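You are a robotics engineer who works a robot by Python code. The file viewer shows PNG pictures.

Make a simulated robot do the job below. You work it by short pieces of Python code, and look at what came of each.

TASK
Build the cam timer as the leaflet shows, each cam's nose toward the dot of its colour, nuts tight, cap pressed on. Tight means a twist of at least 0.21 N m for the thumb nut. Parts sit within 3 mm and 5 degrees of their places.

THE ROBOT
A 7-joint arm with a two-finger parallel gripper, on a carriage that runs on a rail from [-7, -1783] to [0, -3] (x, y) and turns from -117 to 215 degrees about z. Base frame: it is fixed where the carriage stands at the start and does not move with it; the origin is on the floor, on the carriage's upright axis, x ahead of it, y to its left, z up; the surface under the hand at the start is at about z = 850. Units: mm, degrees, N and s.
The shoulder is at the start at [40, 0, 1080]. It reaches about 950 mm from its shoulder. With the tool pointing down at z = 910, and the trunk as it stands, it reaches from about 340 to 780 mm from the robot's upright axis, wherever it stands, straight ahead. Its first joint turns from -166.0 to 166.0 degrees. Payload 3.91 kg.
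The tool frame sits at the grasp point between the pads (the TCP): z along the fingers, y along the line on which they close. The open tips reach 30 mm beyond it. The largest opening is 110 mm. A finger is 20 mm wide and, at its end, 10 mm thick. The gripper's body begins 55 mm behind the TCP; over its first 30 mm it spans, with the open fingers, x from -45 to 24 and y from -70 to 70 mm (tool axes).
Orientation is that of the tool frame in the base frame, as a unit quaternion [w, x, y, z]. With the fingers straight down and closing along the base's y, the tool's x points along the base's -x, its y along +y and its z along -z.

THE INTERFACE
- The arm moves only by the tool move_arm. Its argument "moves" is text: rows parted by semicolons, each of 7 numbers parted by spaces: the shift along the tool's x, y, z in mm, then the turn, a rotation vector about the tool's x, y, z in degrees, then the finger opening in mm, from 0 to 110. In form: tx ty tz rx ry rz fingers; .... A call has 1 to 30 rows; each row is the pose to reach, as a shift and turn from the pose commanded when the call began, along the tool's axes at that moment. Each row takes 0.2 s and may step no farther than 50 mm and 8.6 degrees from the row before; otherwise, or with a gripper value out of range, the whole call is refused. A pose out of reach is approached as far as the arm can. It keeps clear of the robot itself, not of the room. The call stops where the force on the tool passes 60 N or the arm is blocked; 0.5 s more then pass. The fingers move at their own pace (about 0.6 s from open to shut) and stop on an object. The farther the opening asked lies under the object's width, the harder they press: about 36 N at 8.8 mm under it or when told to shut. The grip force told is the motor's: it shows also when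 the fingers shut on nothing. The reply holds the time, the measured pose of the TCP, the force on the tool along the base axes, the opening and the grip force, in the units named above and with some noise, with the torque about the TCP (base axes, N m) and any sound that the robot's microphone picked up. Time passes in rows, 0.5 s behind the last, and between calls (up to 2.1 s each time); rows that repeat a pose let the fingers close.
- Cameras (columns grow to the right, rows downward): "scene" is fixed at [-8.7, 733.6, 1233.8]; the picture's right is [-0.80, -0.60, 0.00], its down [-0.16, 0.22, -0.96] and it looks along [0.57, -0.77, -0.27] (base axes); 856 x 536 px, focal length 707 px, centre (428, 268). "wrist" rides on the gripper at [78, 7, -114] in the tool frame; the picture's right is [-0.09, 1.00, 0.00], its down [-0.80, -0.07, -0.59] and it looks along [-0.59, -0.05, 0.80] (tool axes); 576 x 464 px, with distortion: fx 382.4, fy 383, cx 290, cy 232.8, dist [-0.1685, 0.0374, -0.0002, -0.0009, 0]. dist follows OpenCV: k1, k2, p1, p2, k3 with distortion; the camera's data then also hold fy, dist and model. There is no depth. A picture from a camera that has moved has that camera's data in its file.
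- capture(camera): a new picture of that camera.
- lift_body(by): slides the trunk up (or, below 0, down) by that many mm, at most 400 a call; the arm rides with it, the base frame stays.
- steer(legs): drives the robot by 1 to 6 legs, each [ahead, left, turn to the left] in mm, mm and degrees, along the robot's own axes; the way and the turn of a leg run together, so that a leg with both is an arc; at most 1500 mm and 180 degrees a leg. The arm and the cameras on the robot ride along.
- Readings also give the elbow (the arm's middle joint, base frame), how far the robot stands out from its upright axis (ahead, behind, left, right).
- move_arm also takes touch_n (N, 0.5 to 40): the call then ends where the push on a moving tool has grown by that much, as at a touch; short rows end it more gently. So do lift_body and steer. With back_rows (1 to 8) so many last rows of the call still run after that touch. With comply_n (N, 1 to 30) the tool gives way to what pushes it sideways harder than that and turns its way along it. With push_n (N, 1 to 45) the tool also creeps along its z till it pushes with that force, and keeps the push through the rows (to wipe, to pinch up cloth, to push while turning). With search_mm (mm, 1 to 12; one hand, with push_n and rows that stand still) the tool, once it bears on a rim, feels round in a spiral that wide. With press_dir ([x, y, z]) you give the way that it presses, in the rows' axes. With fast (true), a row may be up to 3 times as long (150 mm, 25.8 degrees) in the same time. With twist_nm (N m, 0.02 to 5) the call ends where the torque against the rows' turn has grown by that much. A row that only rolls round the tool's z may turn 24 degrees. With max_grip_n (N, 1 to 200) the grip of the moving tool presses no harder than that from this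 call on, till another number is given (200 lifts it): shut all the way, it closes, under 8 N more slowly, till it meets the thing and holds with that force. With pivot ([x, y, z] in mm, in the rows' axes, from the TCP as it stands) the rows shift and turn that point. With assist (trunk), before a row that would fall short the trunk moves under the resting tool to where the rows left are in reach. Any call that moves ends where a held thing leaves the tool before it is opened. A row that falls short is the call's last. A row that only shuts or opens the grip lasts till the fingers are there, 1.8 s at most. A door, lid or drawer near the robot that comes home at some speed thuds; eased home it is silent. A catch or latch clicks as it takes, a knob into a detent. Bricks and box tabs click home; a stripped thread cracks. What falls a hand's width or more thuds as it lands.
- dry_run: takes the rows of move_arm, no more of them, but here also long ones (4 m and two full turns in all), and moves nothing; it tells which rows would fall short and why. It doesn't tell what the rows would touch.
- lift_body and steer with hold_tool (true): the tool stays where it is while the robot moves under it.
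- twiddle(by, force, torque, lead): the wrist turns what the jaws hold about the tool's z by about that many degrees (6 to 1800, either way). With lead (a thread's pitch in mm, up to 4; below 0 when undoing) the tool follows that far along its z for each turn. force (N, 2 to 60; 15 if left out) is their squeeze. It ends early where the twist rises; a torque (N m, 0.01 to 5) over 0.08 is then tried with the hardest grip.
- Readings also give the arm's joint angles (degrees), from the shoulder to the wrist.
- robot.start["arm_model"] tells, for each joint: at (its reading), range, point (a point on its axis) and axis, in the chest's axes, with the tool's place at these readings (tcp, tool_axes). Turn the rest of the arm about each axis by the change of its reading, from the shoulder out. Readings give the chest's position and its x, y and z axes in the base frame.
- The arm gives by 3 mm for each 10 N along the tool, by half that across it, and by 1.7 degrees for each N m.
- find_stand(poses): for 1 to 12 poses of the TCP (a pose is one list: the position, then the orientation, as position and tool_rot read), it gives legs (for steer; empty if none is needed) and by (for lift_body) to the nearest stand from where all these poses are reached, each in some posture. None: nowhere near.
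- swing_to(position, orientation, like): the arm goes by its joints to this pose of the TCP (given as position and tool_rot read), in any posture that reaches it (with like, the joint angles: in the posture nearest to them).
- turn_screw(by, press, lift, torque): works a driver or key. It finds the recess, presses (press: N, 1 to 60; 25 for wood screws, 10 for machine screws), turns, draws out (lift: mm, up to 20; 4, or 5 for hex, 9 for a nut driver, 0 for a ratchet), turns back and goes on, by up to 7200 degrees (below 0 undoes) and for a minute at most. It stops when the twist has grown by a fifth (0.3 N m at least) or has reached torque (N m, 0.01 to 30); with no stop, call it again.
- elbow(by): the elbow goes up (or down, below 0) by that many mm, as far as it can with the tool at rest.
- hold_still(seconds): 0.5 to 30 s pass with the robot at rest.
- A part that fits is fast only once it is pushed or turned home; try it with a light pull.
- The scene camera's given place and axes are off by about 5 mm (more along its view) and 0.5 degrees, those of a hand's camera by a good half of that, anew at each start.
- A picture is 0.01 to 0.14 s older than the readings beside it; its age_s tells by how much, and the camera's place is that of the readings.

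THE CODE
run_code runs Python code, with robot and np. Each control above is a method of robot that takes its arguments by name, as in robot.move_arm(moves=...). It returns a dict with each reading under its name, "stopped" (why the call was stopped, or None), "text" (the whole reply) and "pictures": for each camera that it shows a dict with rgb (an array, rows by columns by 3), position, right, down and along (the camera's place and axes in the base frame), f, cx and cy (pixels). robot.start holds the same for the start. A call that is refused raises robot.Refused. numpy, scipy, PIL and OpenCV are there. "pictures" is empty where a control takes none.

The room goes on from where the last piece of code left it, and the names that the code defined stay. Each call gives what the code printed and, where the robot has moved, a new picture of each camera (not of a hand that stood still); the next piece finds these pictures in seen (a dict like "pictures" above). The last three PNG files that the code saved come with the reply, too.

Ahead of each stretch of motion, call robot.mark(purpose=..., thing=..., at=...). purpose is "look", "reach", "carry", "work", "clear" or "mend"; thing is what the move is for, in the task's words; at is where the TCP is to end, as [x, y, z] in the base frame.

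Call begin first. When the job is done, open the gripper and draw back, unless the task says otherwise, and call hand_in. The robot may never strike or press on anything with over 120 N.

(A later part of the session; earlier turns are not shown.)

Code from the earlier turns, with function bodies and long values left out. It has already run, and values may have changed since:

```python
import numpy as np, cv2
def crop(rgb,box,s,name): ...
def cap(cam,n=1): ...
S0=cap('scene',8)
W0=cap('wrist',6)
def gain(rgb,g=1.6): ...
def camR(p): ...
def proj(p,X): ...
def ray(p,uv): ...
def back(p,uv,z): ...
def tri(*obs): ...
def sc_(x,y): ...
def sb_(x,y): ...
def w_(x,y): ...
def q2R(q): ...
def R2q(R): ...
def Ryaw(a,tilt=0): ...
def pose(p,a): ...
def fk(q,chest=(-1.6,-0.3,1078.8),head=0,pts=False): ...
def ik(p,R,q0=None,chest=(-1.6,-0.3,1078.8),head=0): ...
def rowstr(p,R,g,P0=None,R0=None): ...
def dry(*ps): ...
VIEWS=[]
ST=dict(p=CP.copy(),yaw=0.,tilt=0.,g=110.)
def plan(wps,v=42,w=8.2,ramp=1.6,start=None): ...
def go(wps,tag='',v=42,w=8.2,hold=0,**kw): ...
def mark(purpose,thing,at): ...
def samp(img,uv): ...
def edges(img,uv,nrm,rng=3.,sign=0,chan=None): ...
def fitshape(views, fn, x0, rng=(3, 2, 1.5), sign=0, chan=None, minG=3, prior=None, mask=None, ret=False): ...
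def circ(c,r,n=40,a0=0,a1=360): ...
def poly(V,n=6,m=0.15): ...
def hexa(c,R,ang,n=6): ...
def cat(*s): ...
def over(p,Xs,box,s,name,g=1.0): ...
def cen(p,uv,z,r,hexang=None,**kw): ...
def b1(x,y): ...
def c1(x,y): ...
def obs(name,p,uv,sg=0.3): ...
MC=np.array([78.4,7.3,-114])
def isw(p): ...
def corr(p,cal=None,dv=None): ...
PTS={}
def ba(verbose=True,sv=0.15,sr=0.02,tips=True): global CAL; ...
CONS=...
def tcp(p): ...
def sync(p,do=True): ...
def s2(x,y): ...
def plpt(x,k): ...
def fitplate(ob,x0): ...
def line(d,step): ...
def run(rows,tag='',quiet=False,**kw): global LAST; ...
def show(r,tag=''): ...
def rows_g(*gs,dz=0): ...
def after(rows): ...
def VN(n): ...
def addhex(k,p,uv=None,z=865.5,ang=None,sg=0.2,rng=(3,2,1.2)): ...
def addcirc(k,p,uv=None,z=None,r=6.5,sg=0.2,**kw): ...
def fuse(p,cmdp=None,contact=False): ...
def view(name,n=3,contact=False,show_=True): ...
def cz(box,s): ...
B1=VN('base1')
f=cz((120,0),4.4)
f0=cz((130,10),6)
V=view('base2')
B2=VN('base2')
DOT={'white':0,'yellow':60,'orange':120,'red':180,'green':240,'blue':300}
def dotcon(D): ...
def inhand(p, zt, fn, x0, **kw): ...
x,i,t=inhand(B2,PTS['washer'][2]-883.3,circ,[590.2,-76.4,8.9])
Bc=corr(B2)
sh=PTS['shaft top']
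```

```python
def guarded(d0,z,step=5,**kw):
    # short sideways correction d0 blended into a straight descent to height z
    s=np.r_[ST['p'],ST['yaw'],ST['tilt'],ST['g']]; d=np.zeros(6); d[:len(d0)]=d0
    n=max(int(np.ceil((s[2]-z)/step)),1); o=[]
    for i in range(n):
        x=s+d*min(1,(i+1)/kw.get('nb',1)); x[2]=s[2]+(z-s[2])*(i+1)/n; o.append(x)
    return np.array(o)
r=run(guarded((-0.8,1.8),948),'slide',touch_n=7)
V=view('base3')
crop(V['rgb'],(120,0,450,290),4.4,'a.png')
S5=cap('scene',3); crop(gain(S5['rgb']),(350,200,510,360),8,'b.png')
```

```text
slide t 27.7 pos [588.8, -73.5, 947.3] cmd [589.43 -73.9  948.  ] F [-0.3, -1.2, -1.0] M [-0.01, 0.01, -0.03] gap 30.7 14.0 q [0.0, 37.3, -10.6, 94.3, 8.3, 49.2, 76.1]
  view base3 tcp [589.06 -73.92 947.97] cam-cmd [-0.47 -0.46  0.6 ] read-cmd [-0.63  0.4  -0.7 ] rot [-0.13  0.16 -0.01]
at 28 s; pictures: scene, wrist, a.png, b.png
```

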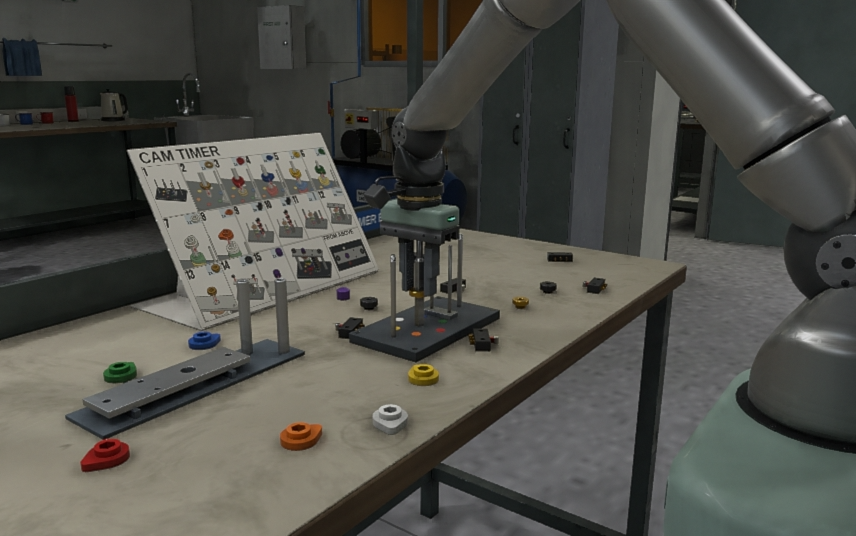

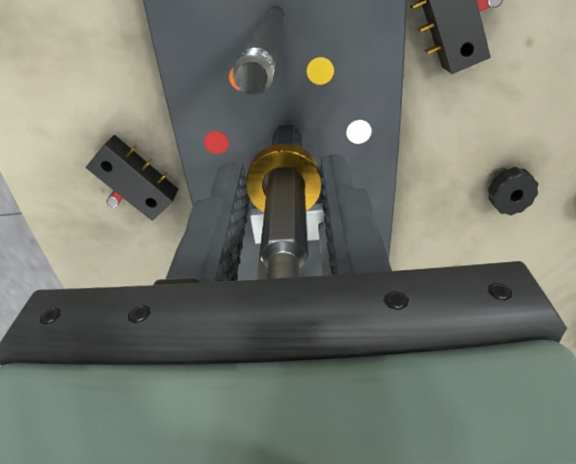

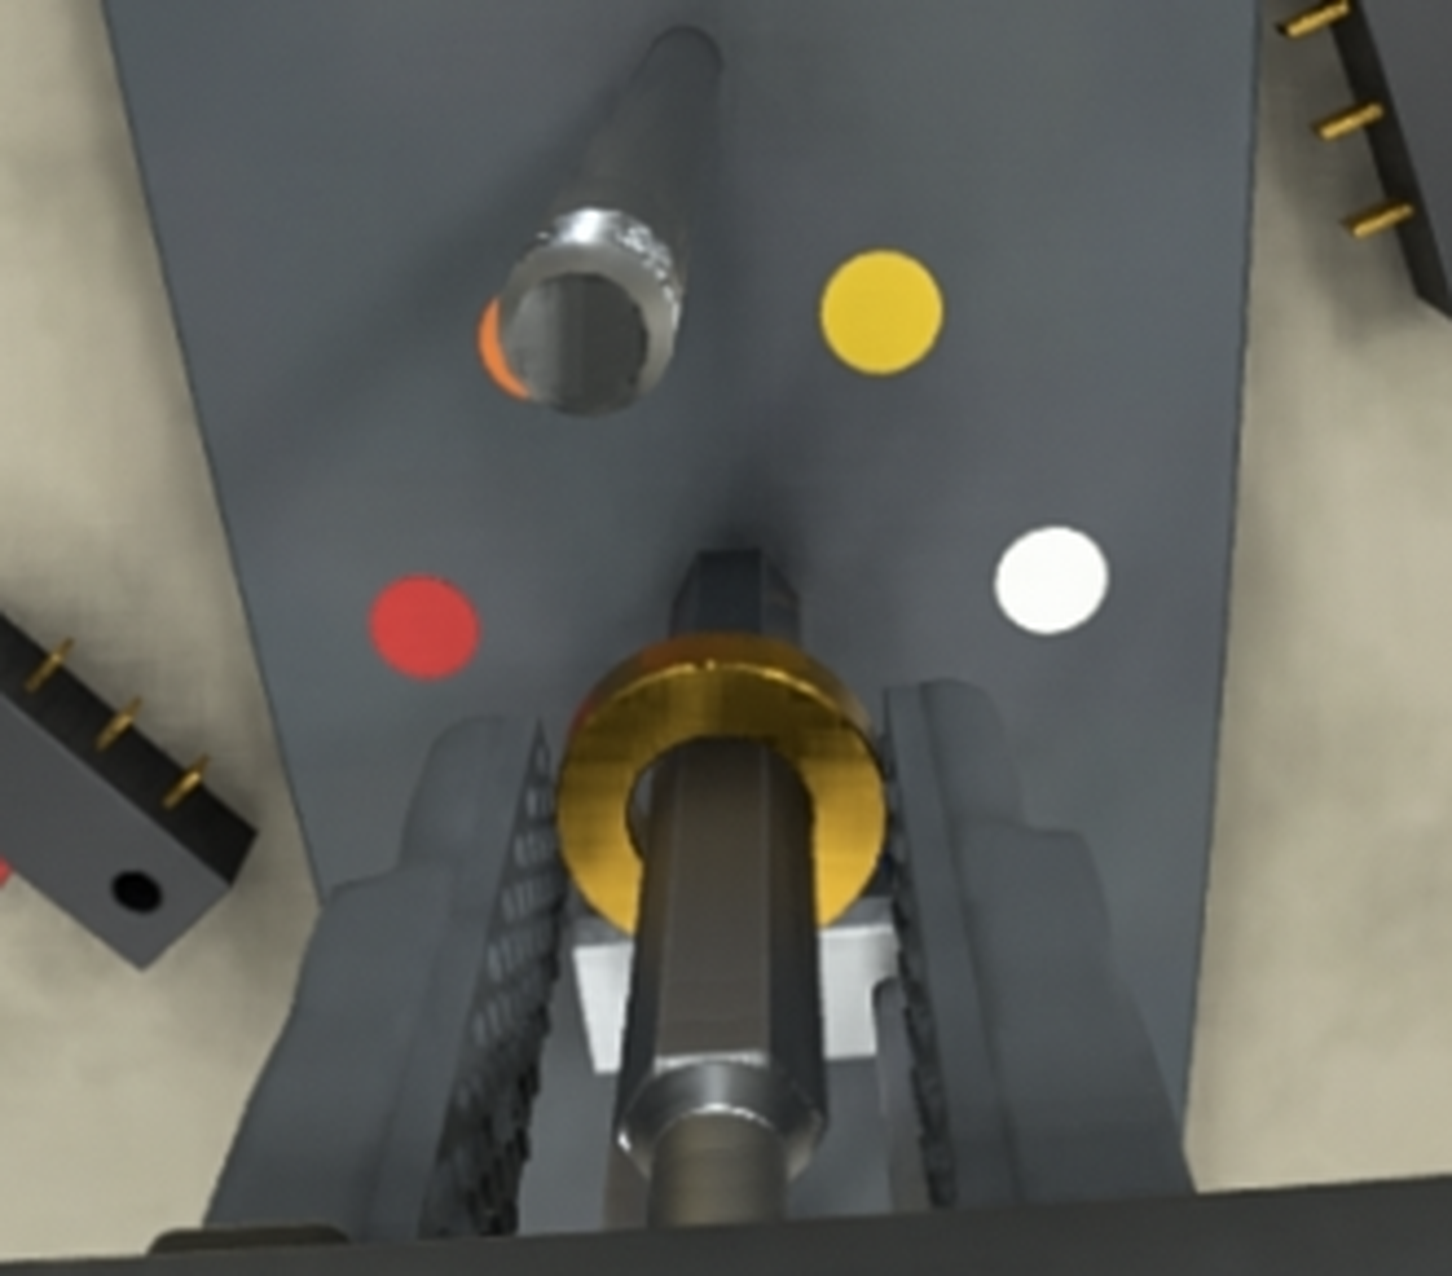

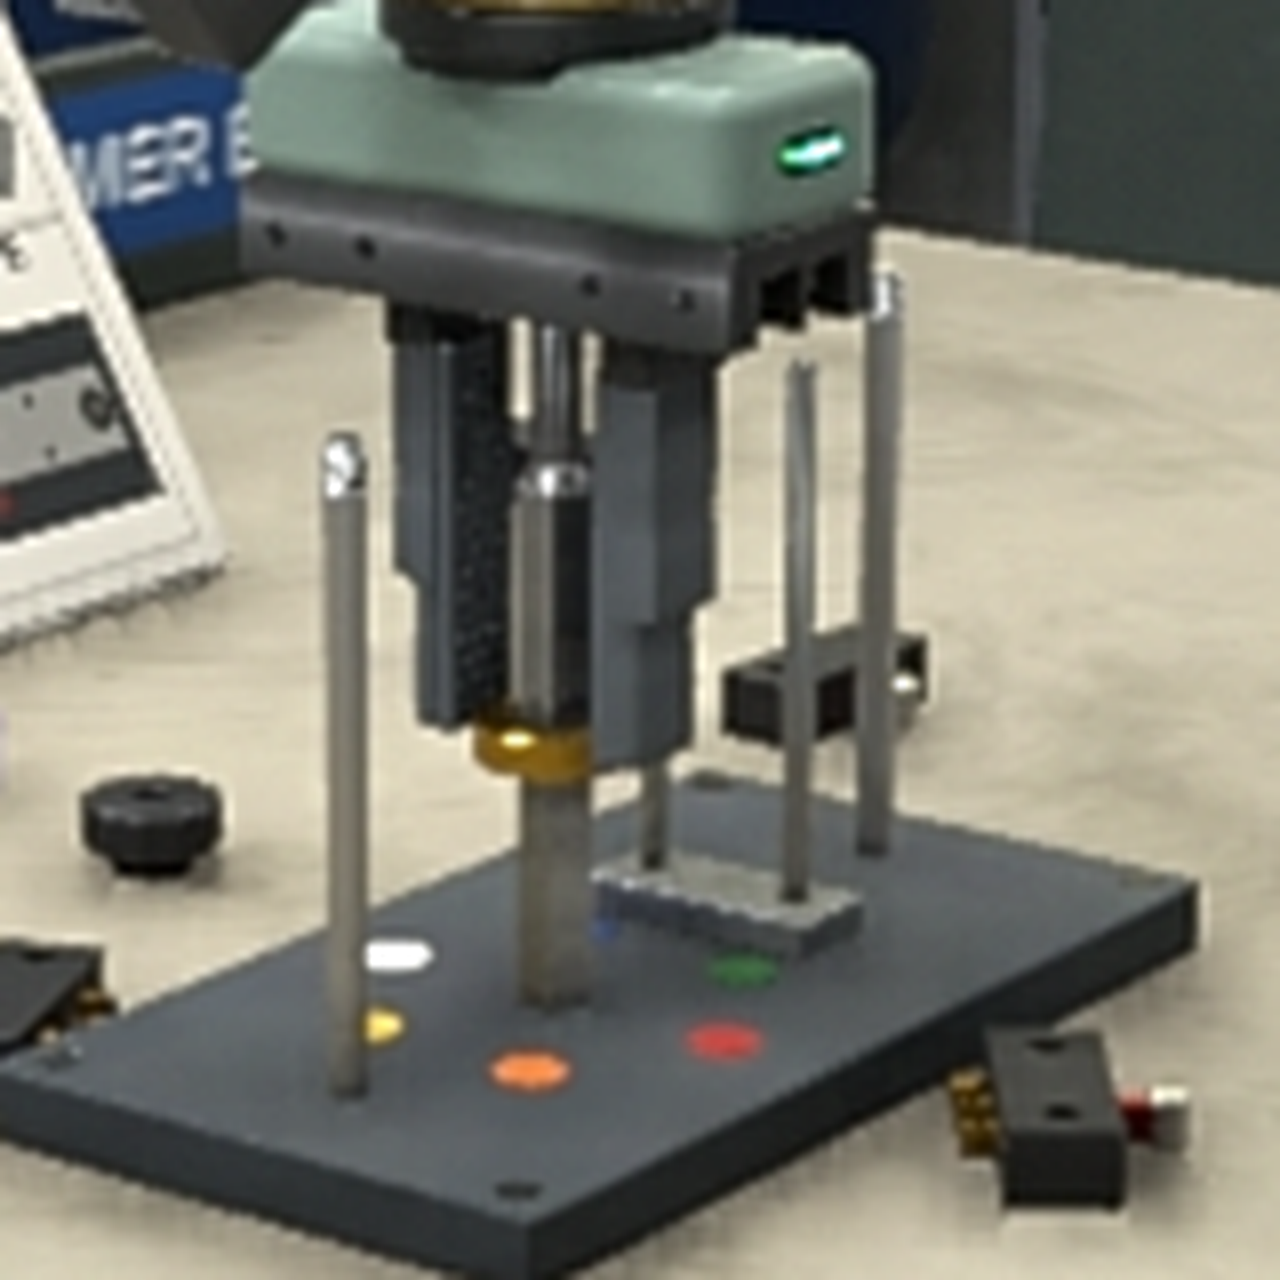

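```python
B3=VN('base3')
for k in('red','yellow','white'): addcirc(k,B3,rng=(4,2,1))
for k in('swE2','sw h','sw h2'): addcirc(k,B3,r=3.2,rng=(4,2,1))
addcirc('nut2',B3,r=4,rng=(4,2,1),sg=.4); obs('postL top',B3,f(576,344),.6)
ba(['shaft top','red','white','postL top'],sv=0.4,sr=0.08)
Sc=corr(S0)
rc=back(Sc,np.array([50+275/4.8-.5,290+743/4.8-.5]),866); rn=back(Sc,np.array([50+153/4.8-.5,290+833/4.8-.5]),859.7); print(rc,rn,np.degrees(np.arctan2(*(rn-rc)[1::-1])))
mark('clear','washer',(589.4,-73.9,1042))
r=run(rows_g(34,44),'release')
V=view('base4')
mark('reach','red cam',(rc[0],rc[1],891.5))
r=go([dict(z=1065,r=22),dict(p=(605,160,1035),r=80),dict(p=(rc[0],rc[1],975),r=40),dict(z=925)],'to red')
V=view('red_pre')
crop(VN('base4')['rgb'],(120,0,450,290),4,'a.png')
```

```text
red base3 [-0.47  0.25] [550.63 -75.42   6.73] (0.03, [40])
yellow base3 [-0.57  0.35] [609.13 -41.93   6.77] (0.05, [40])
white base3 [-0.65  0.22] [628.43 -75.64   6.82] (0.03, [40])
swE2 base3 [-0.91  0.38] [683.36 -34.61   3.5 ] (0.04, [40])
sw h base3 [-0.04  0.23] [482.19 -83.03   3.45] (0.06, [40])
sw h2 base3 [-0.24  0.2 ] [ 502.33 -110.24    3.41] (0.08, [40])
nut2 base3 [-0.84 -0.33] [ 729.45 -121.89    4.19] (0.13, [40])
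cal [ 2.55  0.74  0.4  -0.15  0.    0.29  3.   -1.52 -1.87 -0.03 -0.64  0.19 -0.35  0.93  0.05] 
sd  [0.26 0.5  1.14 0.09 0.08 0.08 1.91 1.95 1.56 0.13 0.13 0.11 0.17 0.33 0.68]
scene 36 rms/sig 0.47 [-0.02 -0.01  0.02 -0.    0.   -0.01] []
start 41 rms/sig 0.48 [ 0.02  0.01  0.09 -0.03  0.01 -0.02] []
base2 14 rms/sig 0.44 [ 0.11 -0.33  0.03 -0.07 -0.12  0.06] []
base3 8 rms/sig 0.27 [ 0.32  0.18  0.12 -0.02  0.02 -0.02] []
base1 13 rms/sig 0.28 [-0.46  0.24 -0.13  0.09  0.04 -0.03] []
plate_pre 8 rms/sig 0.19 [ 0.41 -0.2  -0.22 -0.01 -0.06  0.02] []
plate_at 1 rms/sig 0.03 [-0.02  0.08 -0.02  0.01  0.   -0.01] []
washer_pre 3 rms/sig 0.14 [-0.49 -0.05  0.13  0.    0.04 -0.02] []
plate_rack 1 rms/sig 0.04 [-0.03  0.08 -0.05  0.01  0.01  0.  ] []
plate_set 1 rms/sig 0.03 [ 0.06 -0.05  0.05 -0.01 -0.01 -0.  ] []
washer_at 1 rms/sig 0.02 [ 0.02  0.03 -0.02  0.   -0.    0.  ] []
   red [550.79 -75.32 866.34] [0.34 0.45 1.11]
   white [628.72 -75.58 866.34] [0.35 0.45 1.12]
   postL top [590.15 -13.56 988.09] [0.29 0.47 1.16]
   shaft top [589.77 -75.46 999.37] [0.33 0.44 1.08]
[632.   401.15 866.  ] [628.9  430.43 859.7 ] 96.05719783553266
release t 28.6 pos [588.8, -73.5, 947.4] cmd [589.43 -73.9  948.  ] F [0.2, -0.4, -0.7] M [-0.03, 0.0, 0.01] gap 43.9 0.0 q [0.0, 37.3, -10.6, 94.3, 8.3, 49.2, 76.1]
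   | mean force: [0.02, -0.56, -0.1]
  view base4 tcp [589.07 -73.89 948.  ] cam-cmd [-0.45 -0.37  0.61] read-cmd [-0.63  0.4  -0.6 ] rot [-0.14  0.16 -0.  ]
to red t 32.5 pos [631.0, 398.6, 925.6] cmd [632.   401.15 925.  ] F [0.5, -0.1, 0.9] M [-0.02, -0.01, 0.0] gap 43.9 0.0 q [-36.7, 65.3, -7.6, 42.9, 7.2, 72.3, 121.3]
  view red_pre tcp [631.77 399.31 925.4 ] cam-cmd [ 0.29 -2.97  0.6 ] read-cmd [-1.   -2.55  0.6 ] rot [-0.21  0.16  0.08]
at 32 s; pictures: scene, wrist, a.png
```

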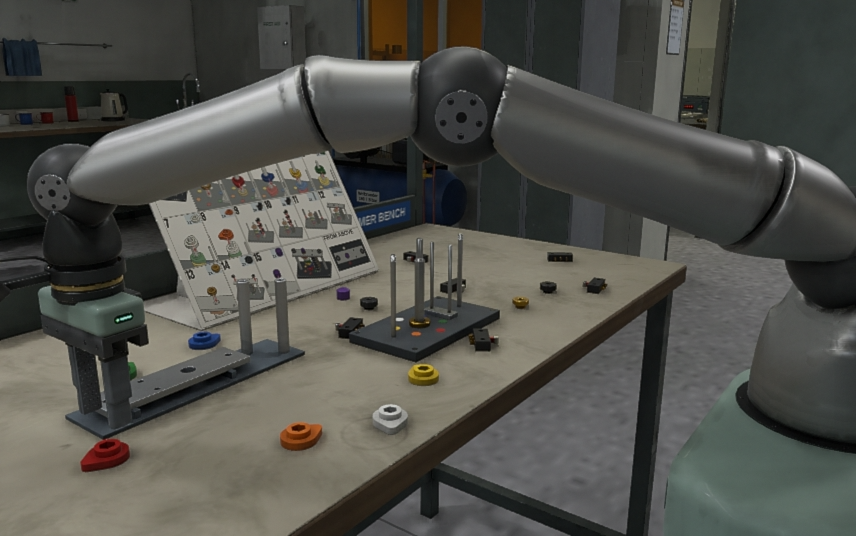

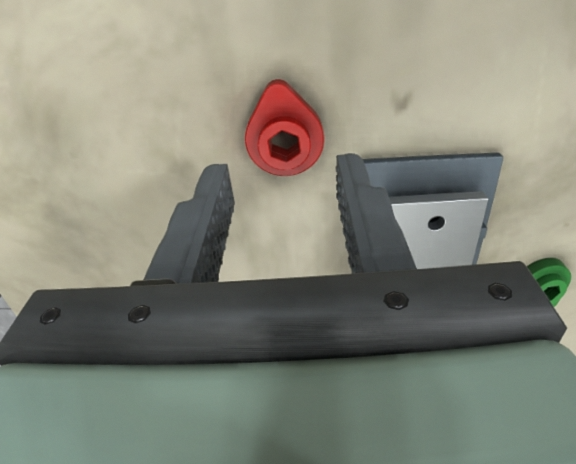

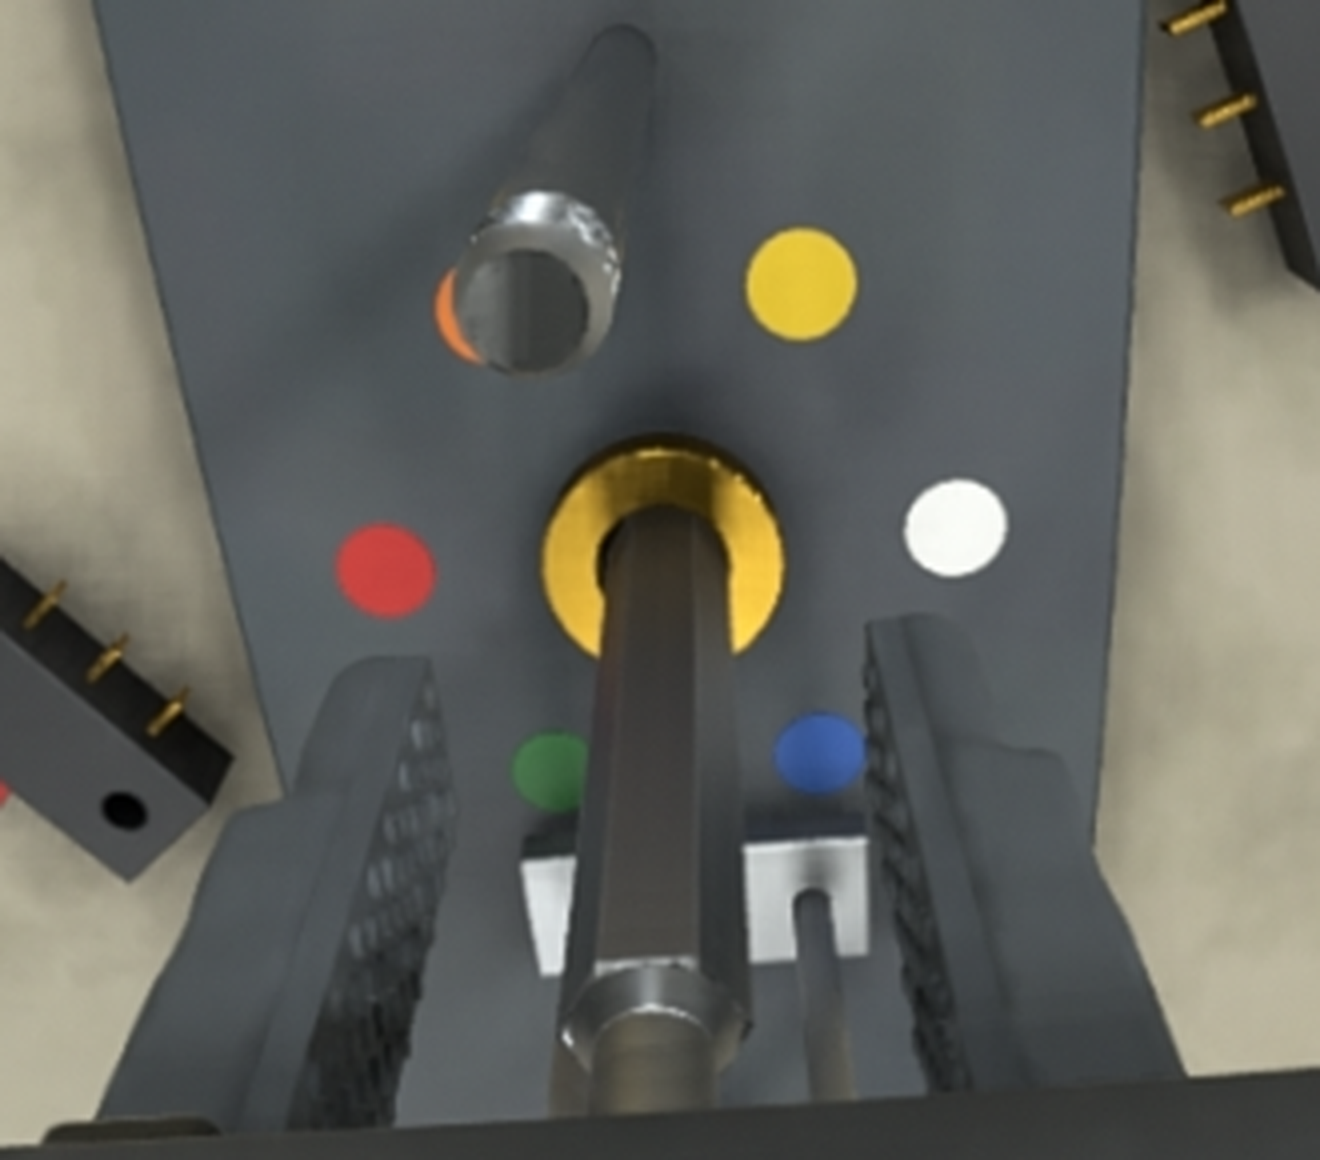

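```python
def fuse(p,cmdp=None,contact=False):
    if 'raw' not in p: p['raw']={k:p[k].copy() for k in('position','right','down','along')}
    q=dict(p); q.update(p['raw']); t,R=tcp(q); L=[t,np.array(p['rd']['position'],float)]; w=[1,1]
    if not contact: L.append(p['st']['p'] if cmdp is None else cmdp); w.append(0.45)
    p['tcp']=np.average(L,0,weights=w); p['R']=R; p['position']=p['tcp']+R@MC; p['dev']=np.array(L)-p['tcp']
for v in VIEWS:
    if 'raw' in v and v['name'] not in('plate_at','plate_set','plate_pre'): fuse(v)
fuse(W0,np.array([496.6,-32,1229.9])); fuse(VN('plate_pre'),np.array([611,250,985.7]))
RP=VN('red_pre'); addhex('rcam',RP,np.array([284,147.]),866,96); obs('rcam',S0,np.array([50+275/4.8-.5,290+743/4.8-.5]),.5)
CONS[1]=lambda D:np.diff([D[k][2] for k in('ycam','ocam','bcam','wcam','gcam','rcam')])/0.15
ba(['shaft top','rcam','ocam','bcam','gcam'],sv=0.45,sr=0.08)
def camout(c,R,L,r,ang,n=28):
    ph=np.degrees(np.arccos((R-r)/L)); u=np.array([np.cos(np.radians(ang)),np.sin(np.radians(ang)),0]); c=np.array(c,float)
    A=circ(c,R,n,ang+ph,ang+360-ph); Bq=circ(c+L*u,r,6,ang-ph,ang+ph); o=[A,Bq]
    for sg in(1,-1):
        nn=np.array([np.cos(np.radians(ang+sg*ph)),np.sin(np.radians(ang+sg*ph)),0]); o.append((np.linspace(c+R*nn,c+L*u+r*nn,8),np.tile(nn,(8,1))))
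    return cat(*o)
oc=PTS['ocam']; vs=[corr(VN(n)) for n in('plate_pre','plate_at','washer_pre')]
def facing(vs,fn,x0,side):
    X,N=fn(np.array(x0,float)); return lambda j,X_,uv:side*((vs[j]['position']-X)*N).sum(1)>10
fn=lambda x:circ((oc[0],oc[1],oc[2]),x[0]); print('hub',fitshape(vs,fn,[13.6],rng=(2,1.2),minG=1))
fn=lambda x:camout((oc[0],oc[1],x[0]),x[1],x[2],x[3],x[4]); x0=[860,21.5,29,4.5,-99.8]
xd,i=fitshape(vs,fn,x0,rng=(3,2,1.2),minG=1); print('disc',xd,i,oc)
fn2=lambda x:camout((oc[0],oc[1],x[0]),*xd[1:]); xb,i=fitshape(vs,fn2,[852],rng=(2.5,1.5,1),mask=facing(vs,fn2,[852],1)); print('bottom',xb,i)
over(vs[1],[(fn(xd)[0],(0,0,255)),(fn2(xb)[0],(0,255,0)),(circ(oc,13.6)[0],(255,255,255))],(0,85,130,220),8,'a.png')
crop(RP['rgb'],(220,60,350,195),8,'b.png')
# shaft size
B4=corr(VN('base3')); B4['rgb']=VN('base4')['rgb']; sh=PTS['shaft top']
over(B4,[(hexa((sh[0],sh[1],z),8.1,0)[0],c) for z,c in((872,(255,0,0)),(965,(0,255,0)))]+[(circ((sh[0],sh[1],969),4.8)[0],(0,0,255))],(240,100,330,285),7,'c.png',1.4)
```

```text
rcam red_pre [-0.28 -0.87] [631.45 401.3    8.7   92.89] (0.09, [36])
cal [ 2.56  0.74  0.36 -0.15  0.01  0.29  2.93 -1.48 -1.92 -0.04 -0.64  0.2  -0.34  0.94  0.06] 
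sd  [0.26 0.5  1.16 0.09 0.08 0.08 1.9  1.91 1.49 0.12 0.13 0.11 0.17 0.33 0.68]
scene 37 rms/sig 0.46 [-0.03 -0.02  0.02 -0.    0.   -0.01] []
start 41 rms/sig 0.47 [ 0.01 -0.01  0.13 -0.04  0.01 -0.02] []
base2 14 rms/sig 0.45 [ 0.13 -0.28 -0.07 -0.06 -0.12  0.06] []
base3 8 rms/sig 0.26 [ 0.4   0.12  0.15 -0.02  0.02 -0.02] []
base1 13 rms/sig 0.28 [-0.57  0.36 -0.1   0.09  0.04 -0.03] []
plate_pre 8 rms/sig 0.18 [ 0.31 -0.25 -0.17 -0.02 -0.03  0.01] []
plate_at 1 rms/sig 0.02 [-0.    0.05 -0.02  0.   -0.   -0.  ] []
washer_pre 3 rms/sig 0.12 [-0.52 -0.01  0.06  0.01  0.03 -0.02] []
plate_rack 1 rms/sig 0.04 [ 0.02  0.11 -0.04  0.01  0.    0.01] []
plate_set 1 rms/sig 0.02 [ 0.01 -0.06  0.03 -0.01 -0.   -0.  ] []
washer_at 1 rms/sig 0.02 [ 0.07 -0.01 -0.   -0.   -0.01  0.  ] []
red_pre 1 rms/sig 0.00 [ 0.01 -0.    0.   -0.   -0.    0.  ] []
   shaft top [589.77 -75.51 999.41] [0.35 0.46 1.11]
   ocam [501.67 259.7  866.2 ] [0.4  0.56 1.09]
   bcam [816.19 147.49 866.21] [0.62 0.72 1.1 ]
   gcam [807.92 281.63 866.23] [0.55 0.63 1.11]
   rcam [631.48 401.41 866.23] [0.51 0.66 1.12]
hub (array([12.89]), (0.26, [38, 35, 37]))
code25:14: RuntimeWarning: invalid value encountered in arccos
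  ph=np.degrees(np.arccos((R-r)/L)); u=np.array([np.cos(np.radians(ang)),np.sin(np.radians(ang)),0]); c=np.array(c,float)
disc [ 859.18   19.99   29.96    2.05 -100.74] (0.1, [42, 48, 49]) [501.67 259.7  866.2 ]
bottom [850.5] (0.11, [23, 17, 22])
at 32 s; pictures: a.png, b.png, c.png
```

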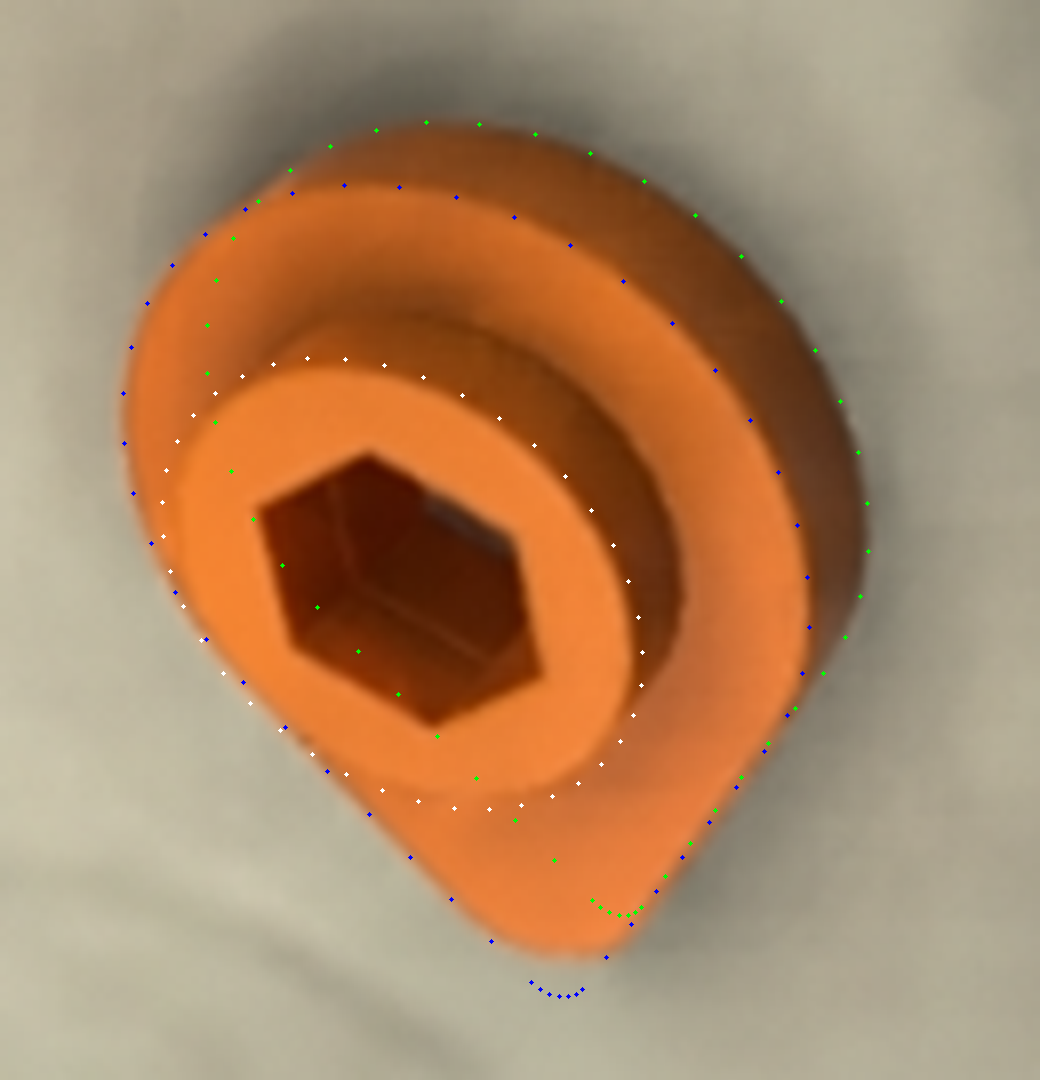

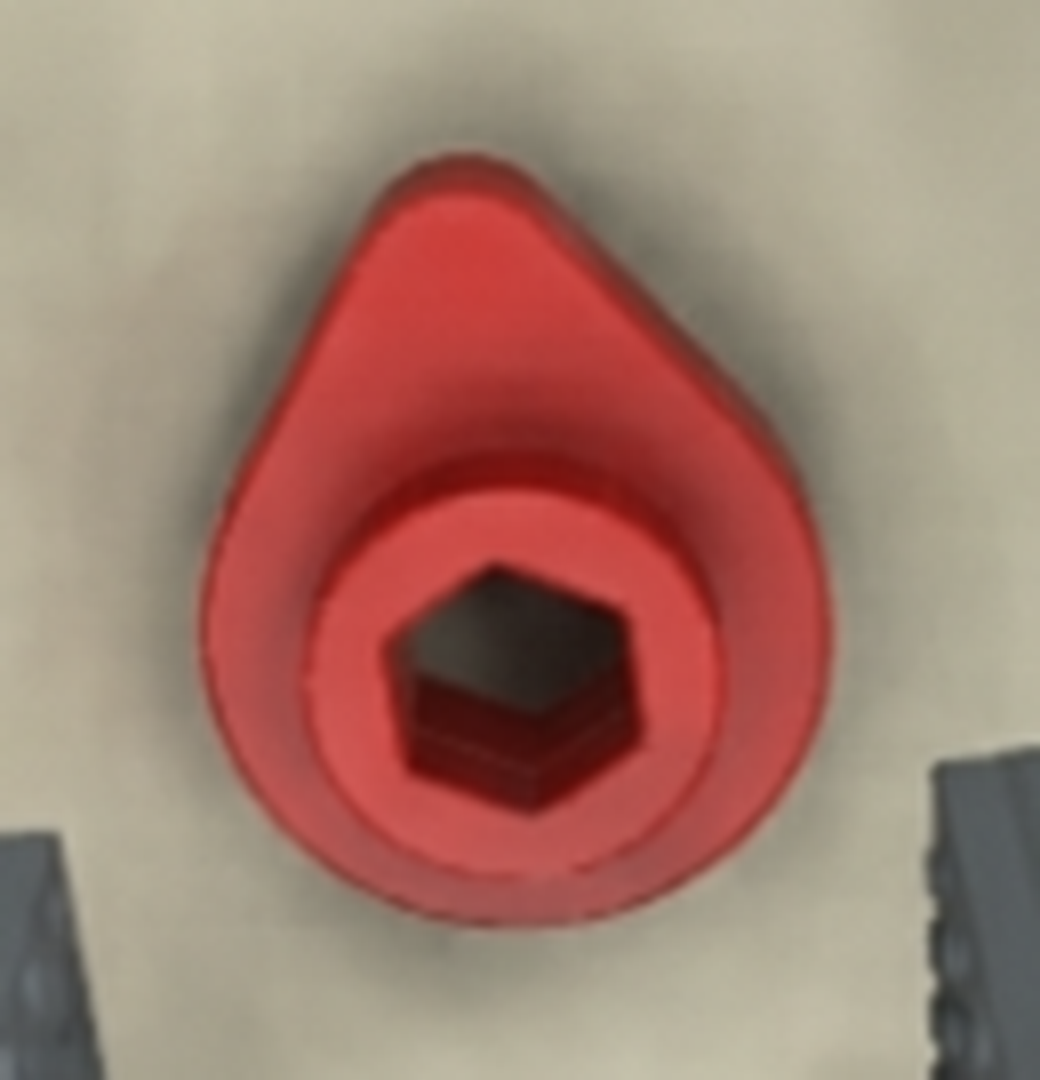

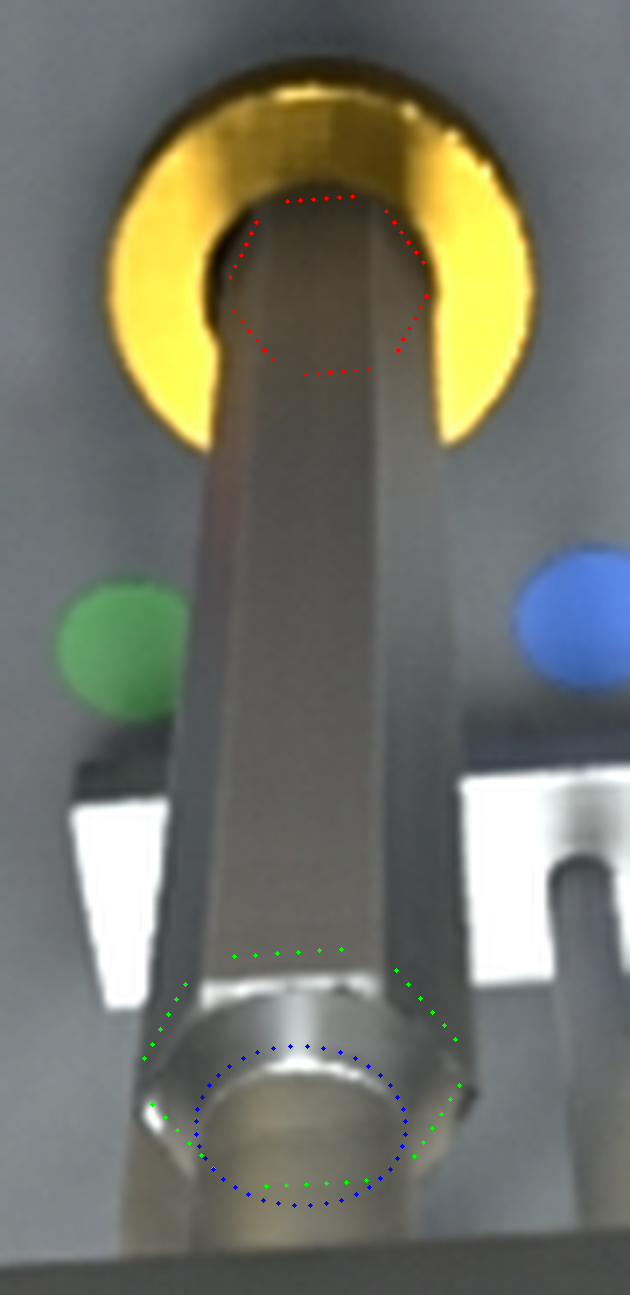

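```python
def tnow(p): return p['tcp']+(p['dv'][:3] if 'dv' in p else 0)
def fitcam(p,c0,ang0,z,rng=(4,2.5,1.2)):
    pc=corr(p); x,i=fitshape([pc],lambda x:hexa((x[0],x[1],z),x[2],x[3]),[c0[0],c0[1],8.5,ang0],rng=rng); return x,i
d=np.r_[PTS['rcam'][:2],890.8]-tnow(RP); print(d)
tgt=ST['p']+d
r=go([dict(p=tgt+(0,0,16),g=38,r=10),dict(p=tgt)],'down',v=16)
V=view('red_at'); x,i=fitcam(V,PTS['rcam'],93,866.2); print(x,i,'rel',x[:2]-V['tcp'][:2])
if abs(r['force'][2])<4 and np.linalg.norm(x[:2]-V['tcp'][:2])<2.5 and i[0]<.2:
    r=go([dict(g=17)],'grip',max_grip_n=18)
    V=view('red_grip'); x,i=fitcam(V,x,93,866.2); print(x,i,'rel',x[:2]-V['tcp'][:2])
```

```text
[ -0.25   2.51 -34.69]
down t 33.7 pos [631.5, 403.0, 889.7] cmd [631.76 403.67 890.31] F [-0.2, -0.5, -0.1] M [0.02, -0.01, 0.02] gap 39.0 0.0 q [-36.9, 68.2, -7.5, 42.9, 7.4, 69.5, 121.5]
  view red_at tcp [631.58 403.09 889.69] cam-cmd [-0.18 -0.75 -0.9 ] read-cmd [-0.26 -0.67 -0.61] rot [-0.14  0.18  0.02]
[631.49 402.19   8.78  93.04] (0.17, [36]) rel [-0.09 -0.9 ]
grip t 34.9 pos [631.4, 403.0, 890.1] cmd [631.76 403.67 890.31] F [-0.3, -0.6, 0.3] M [0.0, -0.04, 0.01] gap 24.9 15.4 q [-36.9, 68.1, -7.5, 42.9, 7.4, 69.5, 121.5]
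   | mean force: [0.16, -0.46, -0.01]
  view red_grip tcp [631.49 403.11 890.05] cam-cmd [-0.29 -0.7  -0.43] read-cmd [-0.36 -0.67 -0.21] rot [-0.11  0.14  0.03]
[631.54 402.22   8.8   92.92] (0.16, [36]) rel [ 0.05 -0.89]
at 35 s; pictures: scene, wrist
```

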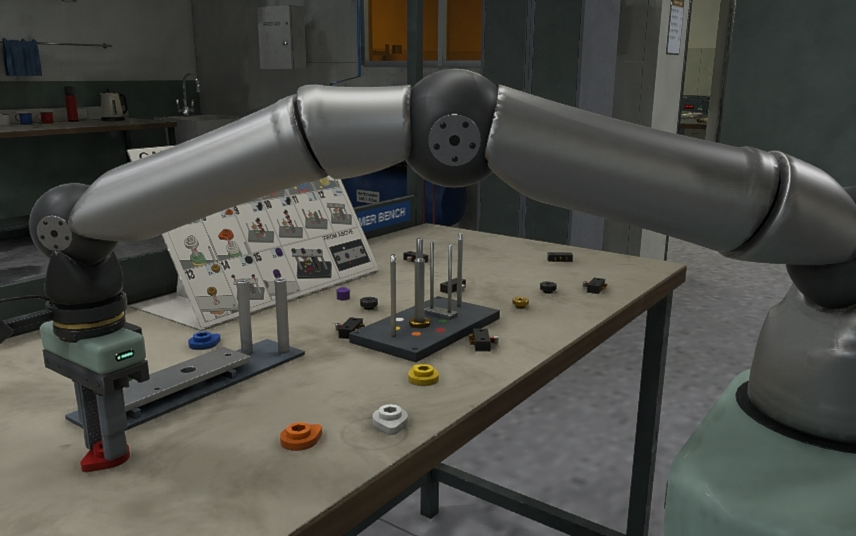

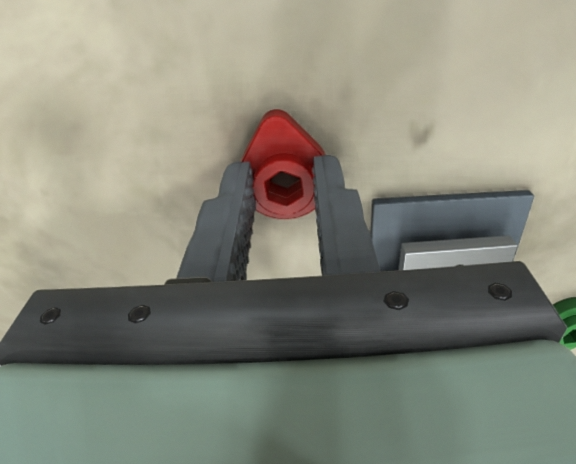

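```python
SH=PTS['shaft top'].copy()
ZT=866.2-VN('red_grip')['tcp'][2]
mark('carry','red cam onto the shaft',(SH[0],SH[1],948))
r=go([dict(z=985,r=60),dict(p=(604,130,1058),yaw=-38,r=80),dict(p=(SH[0]+0.9,SH[1],1058),yaw=-3,r=14),dict(z=1044)],'carry')
V=view('red_over')
crop(V['rgb'],(120,0,450,290),4.4,'a.png')
```

```text
carry t 38.6 pos [591.5, -75.5, 1043.6] cmd [ 590.67  -75.51 1044.  ] F [0.4, 0.3, -0.5] M [0.0, 0.01, 0.01] gap 24.9 14.9 q [12.0, 30.0, 5.8, 89.1, -3.5, 60.8, -2.2]
  view red_over tcp [ 591.57  -75.37 1043.49] cam-cmd [ 1.37  0.33 -0.86] read-cmd [ 0.83  0.01 -0.4 ] rot [-0.13 -0.16  0.05]
at 39 s; pictures: scene, wrist, a.png
```

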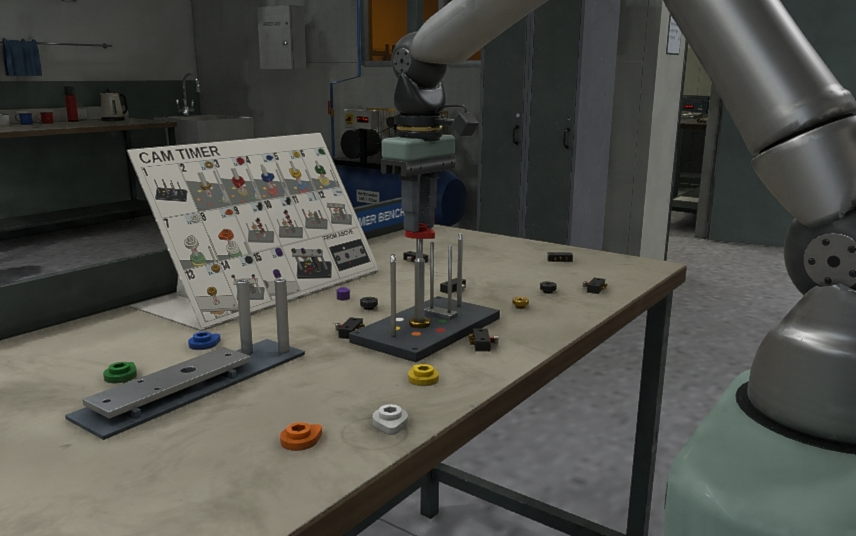

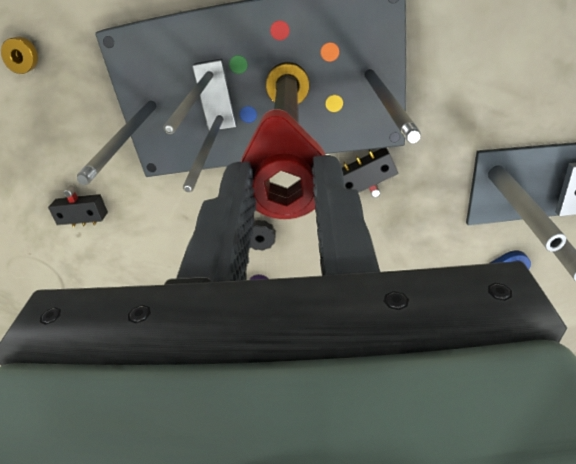

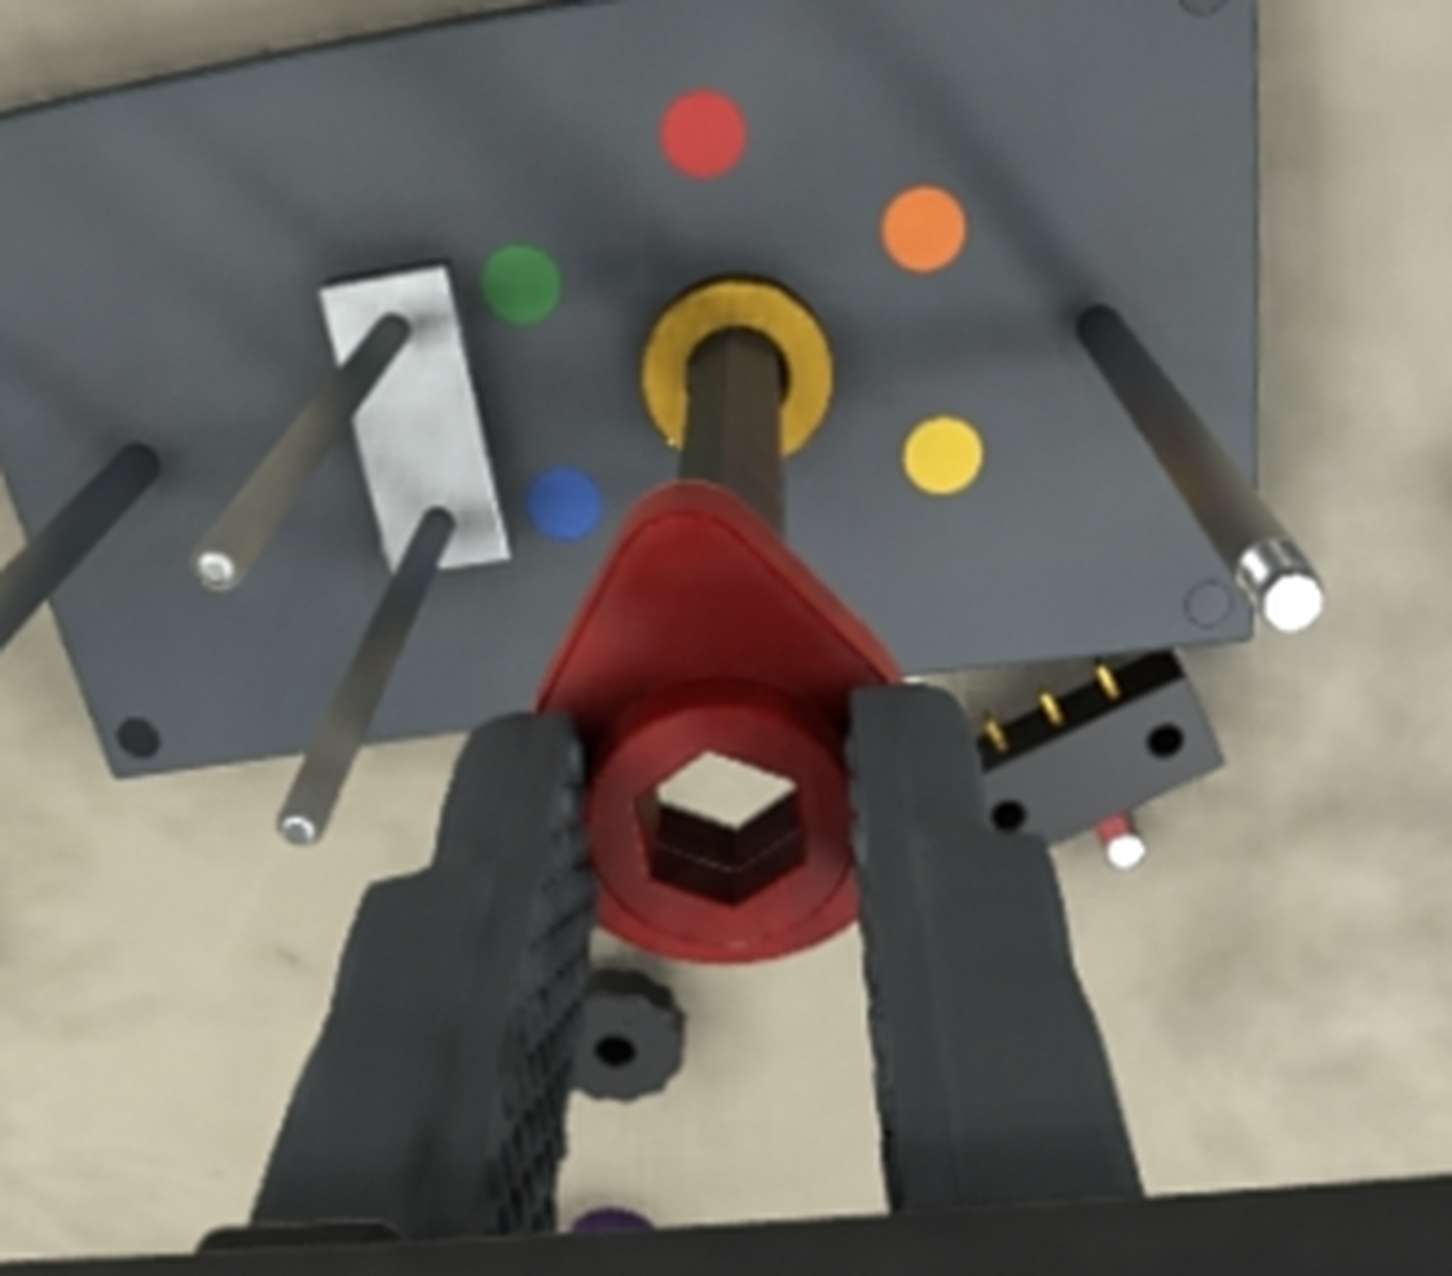

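```python
RO=VN('red_over')
for k in('red','orange','yellow','green','blue'): addcirc(k,RO,rng=(4,2,1))
for k in('swE1',): addcirc(k,RO,r=3.3,rng=(3,2,1))
addcirc('scrC',RO,r=4.5,rng=(3,2,1),minG=1,sg=.3); addcirc('scrB',RO,r=4.5,rng=(3,2,1),minG=1,sg=.3); addcirc('scrD',RO,f(138,738),866.3,4.5,rng=(2,1),minG=1,sg=.3); addcirc('scrD',W0,f0(283,946),866.3,4.5,rng=(1.5,1),minG=1,sg=.3)
addcirc('nut2',RO,f(615,1050),r=4,rng=(2,1),sg=.4)
obs('postL top',RO,f(1292,602),.3); obs('rodnear top',RO,f(214,568),.3); obs('rodfar top',RO,f(298,828),.3); obs('c3',RO,f(1252,636),.4)
addcirc('sp1',RO,np.array([555.5,242.]),960,4.3,rng=(2,1),sg=.3); addcirc('bush',RO,np.array([17.,57]),865,5,rng=(3,2,1),sg=.4)
addcirc('postR top',RO,np.array([85.,178]),988,3,rng=(2,1),sg=.6); obs('postR top',W0,f0(152,972),.8)
ba(['shaft top','postL top','postR top','rodnear top','rodfar top','sp1','bush','scrA','scrB','scrC','scrD'],sv=0.45,sr=0.08)
SH=PTS['shaft top'].copy()
def fitcam(p,c0,ang0,z,rng=(4,2.5,1.2),chan=(.3,.59,.11)):
    pc=corr(p); x,i=fitshape([pc],lambda x:hexa((x[0],x[1],z),x[2],x[3]),[c0[0],c0[1],8.5,ang0],rng=rng,chan=chan,minG=1.5); return x,i
t=tnow(RO); z=t[2]+ZT
for ch in((.3,.59,.11),None,(1,0,0)):
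    x,i=fitcam(RO,t[:2]+(.9,0),180,z,chan=ch); print(x,i,'tcp',t,'to shaft',SH[:2]-x[:2])
G=VN('red_grip')
for ch in((.3,.59,.11),None,(1,0,0)):
    xg,i=fitcam(G,G['tcp'][:2]+(0,-.9),93,866.2,chan=ch); print('grip',xg,i,G['R'].T@(np.r_[xg[:2],866.2]-G['tcp']))
over(corr(RO),[(hexa((x[0],x[1],z),x[2],x[3])[0],(0,255,0)),(hexa((x[0],x[1],z-15.5),x[2],x[3])[0],(0,0,255)),(circ((x[0],x[1],z),12.9)[0],(0,255,255)),(camout((x[0],x[1],z-7),20,26,5,x[3])[0],(255,255,0))],(225,100,345,230),9,'a.png',1.4)
crop(RO['rgb'],(30,120,230,240),6,'b.png')
```

```text
red red_over [ 0.38 -0.14] [550.73 -75.09   6.67] (0.03, [40])
orange red_over [ 0.31 -0.24] [570.26 -41.46   6.7 ] (0.03, [40])
yellow red_over [ 0.35 -0.31] [609.15 -41.55   6.75] (0.02, [40])
green red_over [ 0.44 -0.17] [ 570.1  -108.83    6.49] (0.08, [40])
blue red_over [ 0.53 -0.3 ] [ 608.95 -108.85    6.47] (0.03, [40])
swE1 red_over [ 0.1  -0.41] [670.31  -2.82   3.39] (0.02, [40])
scrC red_over [0.61 0.03] [ 536.44 -200.74    4.51] (0.09, [40])
scrB red_over [ 0.46 -0.33] [642.77   5.55   3.46] (0.07, [40])
scrD red_over [0.13 0.07] [ 642.14 -201.18    4.27] (0.06, [40])
scrD start [0.09 0.02] [ 642.29 -201.75    4.1 ] (0.06, [40])
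nut2 red_over [0.06 0.29] [ 729.92 -121.87    4.06] (0.09, [40])
sp1 red_over [0.09 0.36] [692.59 104.91   4.43] (0.09, [40])
bush red_over [-0.57 -0.97] [ 529.69 -280.96    5.35] (0.19, [40])
postR top red_over [-1.04  1.08] [ 589.38 -181.67    3.21] (0.2, [24])
cal [ 2.55  0.73  0.32 -0.15  0.01  0.28  3.06 -1.53 -1.86 -0.03 -0.63  0.19 -0.35  0.96  0.06] 
sd  [0.23 0.49 1.01 0.08 0.07 0.07 1.88 1.85 1.43 0.12 0.13 0.11 0.16 0.28 0.68]
scene 37 rms/sig 0.46 [-0.03 -0.02  0.02 -0.    0.   -0.01] []
start 42 rms/sig 0.49 [ 0.05 -0.02  0.08 -0.03  0.02 -0.01] []
base2 14 rms/sig 0.47 [ 0.1  -0.25 -0.09 -0.06 -0.12  0.07] []
base3 8 rms/sig 0.26 [ 0.37  0.18  0.09 -0.03  0.02 -0.01] []
red_over 17 rms/sig 0.29 [ 0.03 -0.1   0.14 -0.02 -0.01 -0.06] []
base1 13 rms/sig 0.47 [-0.6   0.38 -0.11  0.1   0.04 -0.02] []
plate_pre 8 rms/sig 0.18 [ 0.3  -0.24 -0.19 -0.02 -0.03  0.01] []
plate_at 1 rms/sig 0.02 [-0.01  0.05 -0.02  0.   -0.   -0.  ] []
washer_pre 3 rms/sig 0.13 [-0.53  0.    0.07  0.01  0.03 -0.02] []
plate_rack 1 rms/sig 0.04 [ 0.02  0.12 -0.04  0.01 -0.    0.01] []
plate_set 1 rms/sig 0.02 [ 0.01 -0.06  0.03 -0.01 -0.   -0.  ] []
washer_at 1 rms/sig 0.02 [ 0.06 -0.01 -0.   -0.   -0.    0.  ] []
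red_pre 1 rms/sig 0.01 [ 0.02 -0.01  0.   -0.   -0.    0.  ] []
   postL top [590.09 -13.56 987.95] [0.27 0.36 0.98]
   shaft top [589.76 -75.46 999.41] [0.32 0.36 1.  ]
   rodfar top [ 606.29 -130.38  981.68] [0.38 0.4  1.  ]
   rodnear top [ 572.61 -130.46  981.69] [0.36 0.4  1.  ]
   postR top [ 589.24 -181.97  987.95] [0.54 0.6  0.99]
   bush [ 529.45 -280.92  865.64] [0.63 1.03 1.47]
   sp1 [692.41 104.15 960.61] [0.53 0.55 1.13]
   scrA [537.03   5.58 866.24] [0.34 0.42 1.25]
   scrB [643.     5.24 866.24] [0.35 0.38 1.2 ]
   scrC [ 536.35 -201.06  866.54] [0.47 0.65 1.31]
   scrD [ 642.25 -201.71  866.16] [2.22 2.21 4.94]
[592.59 -75.61   8.67 180.17] (0.15, [35]) tcp [ 591.6   -75.47 1043.63] to shaft [-2.83  0.14]
[592.58 -75.61   8.66 180.25] (0.11, [35]) tcp [ 591.6   -75.47 1043.63] to shaft [-2.82  0.15]
[592.56 -75.62   8.62 180.18] (0.09, [36]) tcp [ 591.6   -75.47 1043.63] to shaft [-2.8   0.16]
grip [631.52 402.24   8.83  92.99] (0.14, [36]) [-0.82  0.09 23.85]
grip [631.53 402.22   8.81  92.91] (0.16, [36]) [-0.84  0.09 23.85]
grip [631.54 402.21   8.71  92.86] (0.15, [36]) [-0.85  0.1  23.85]
at 39 s; pictures: a.png, b.png
```

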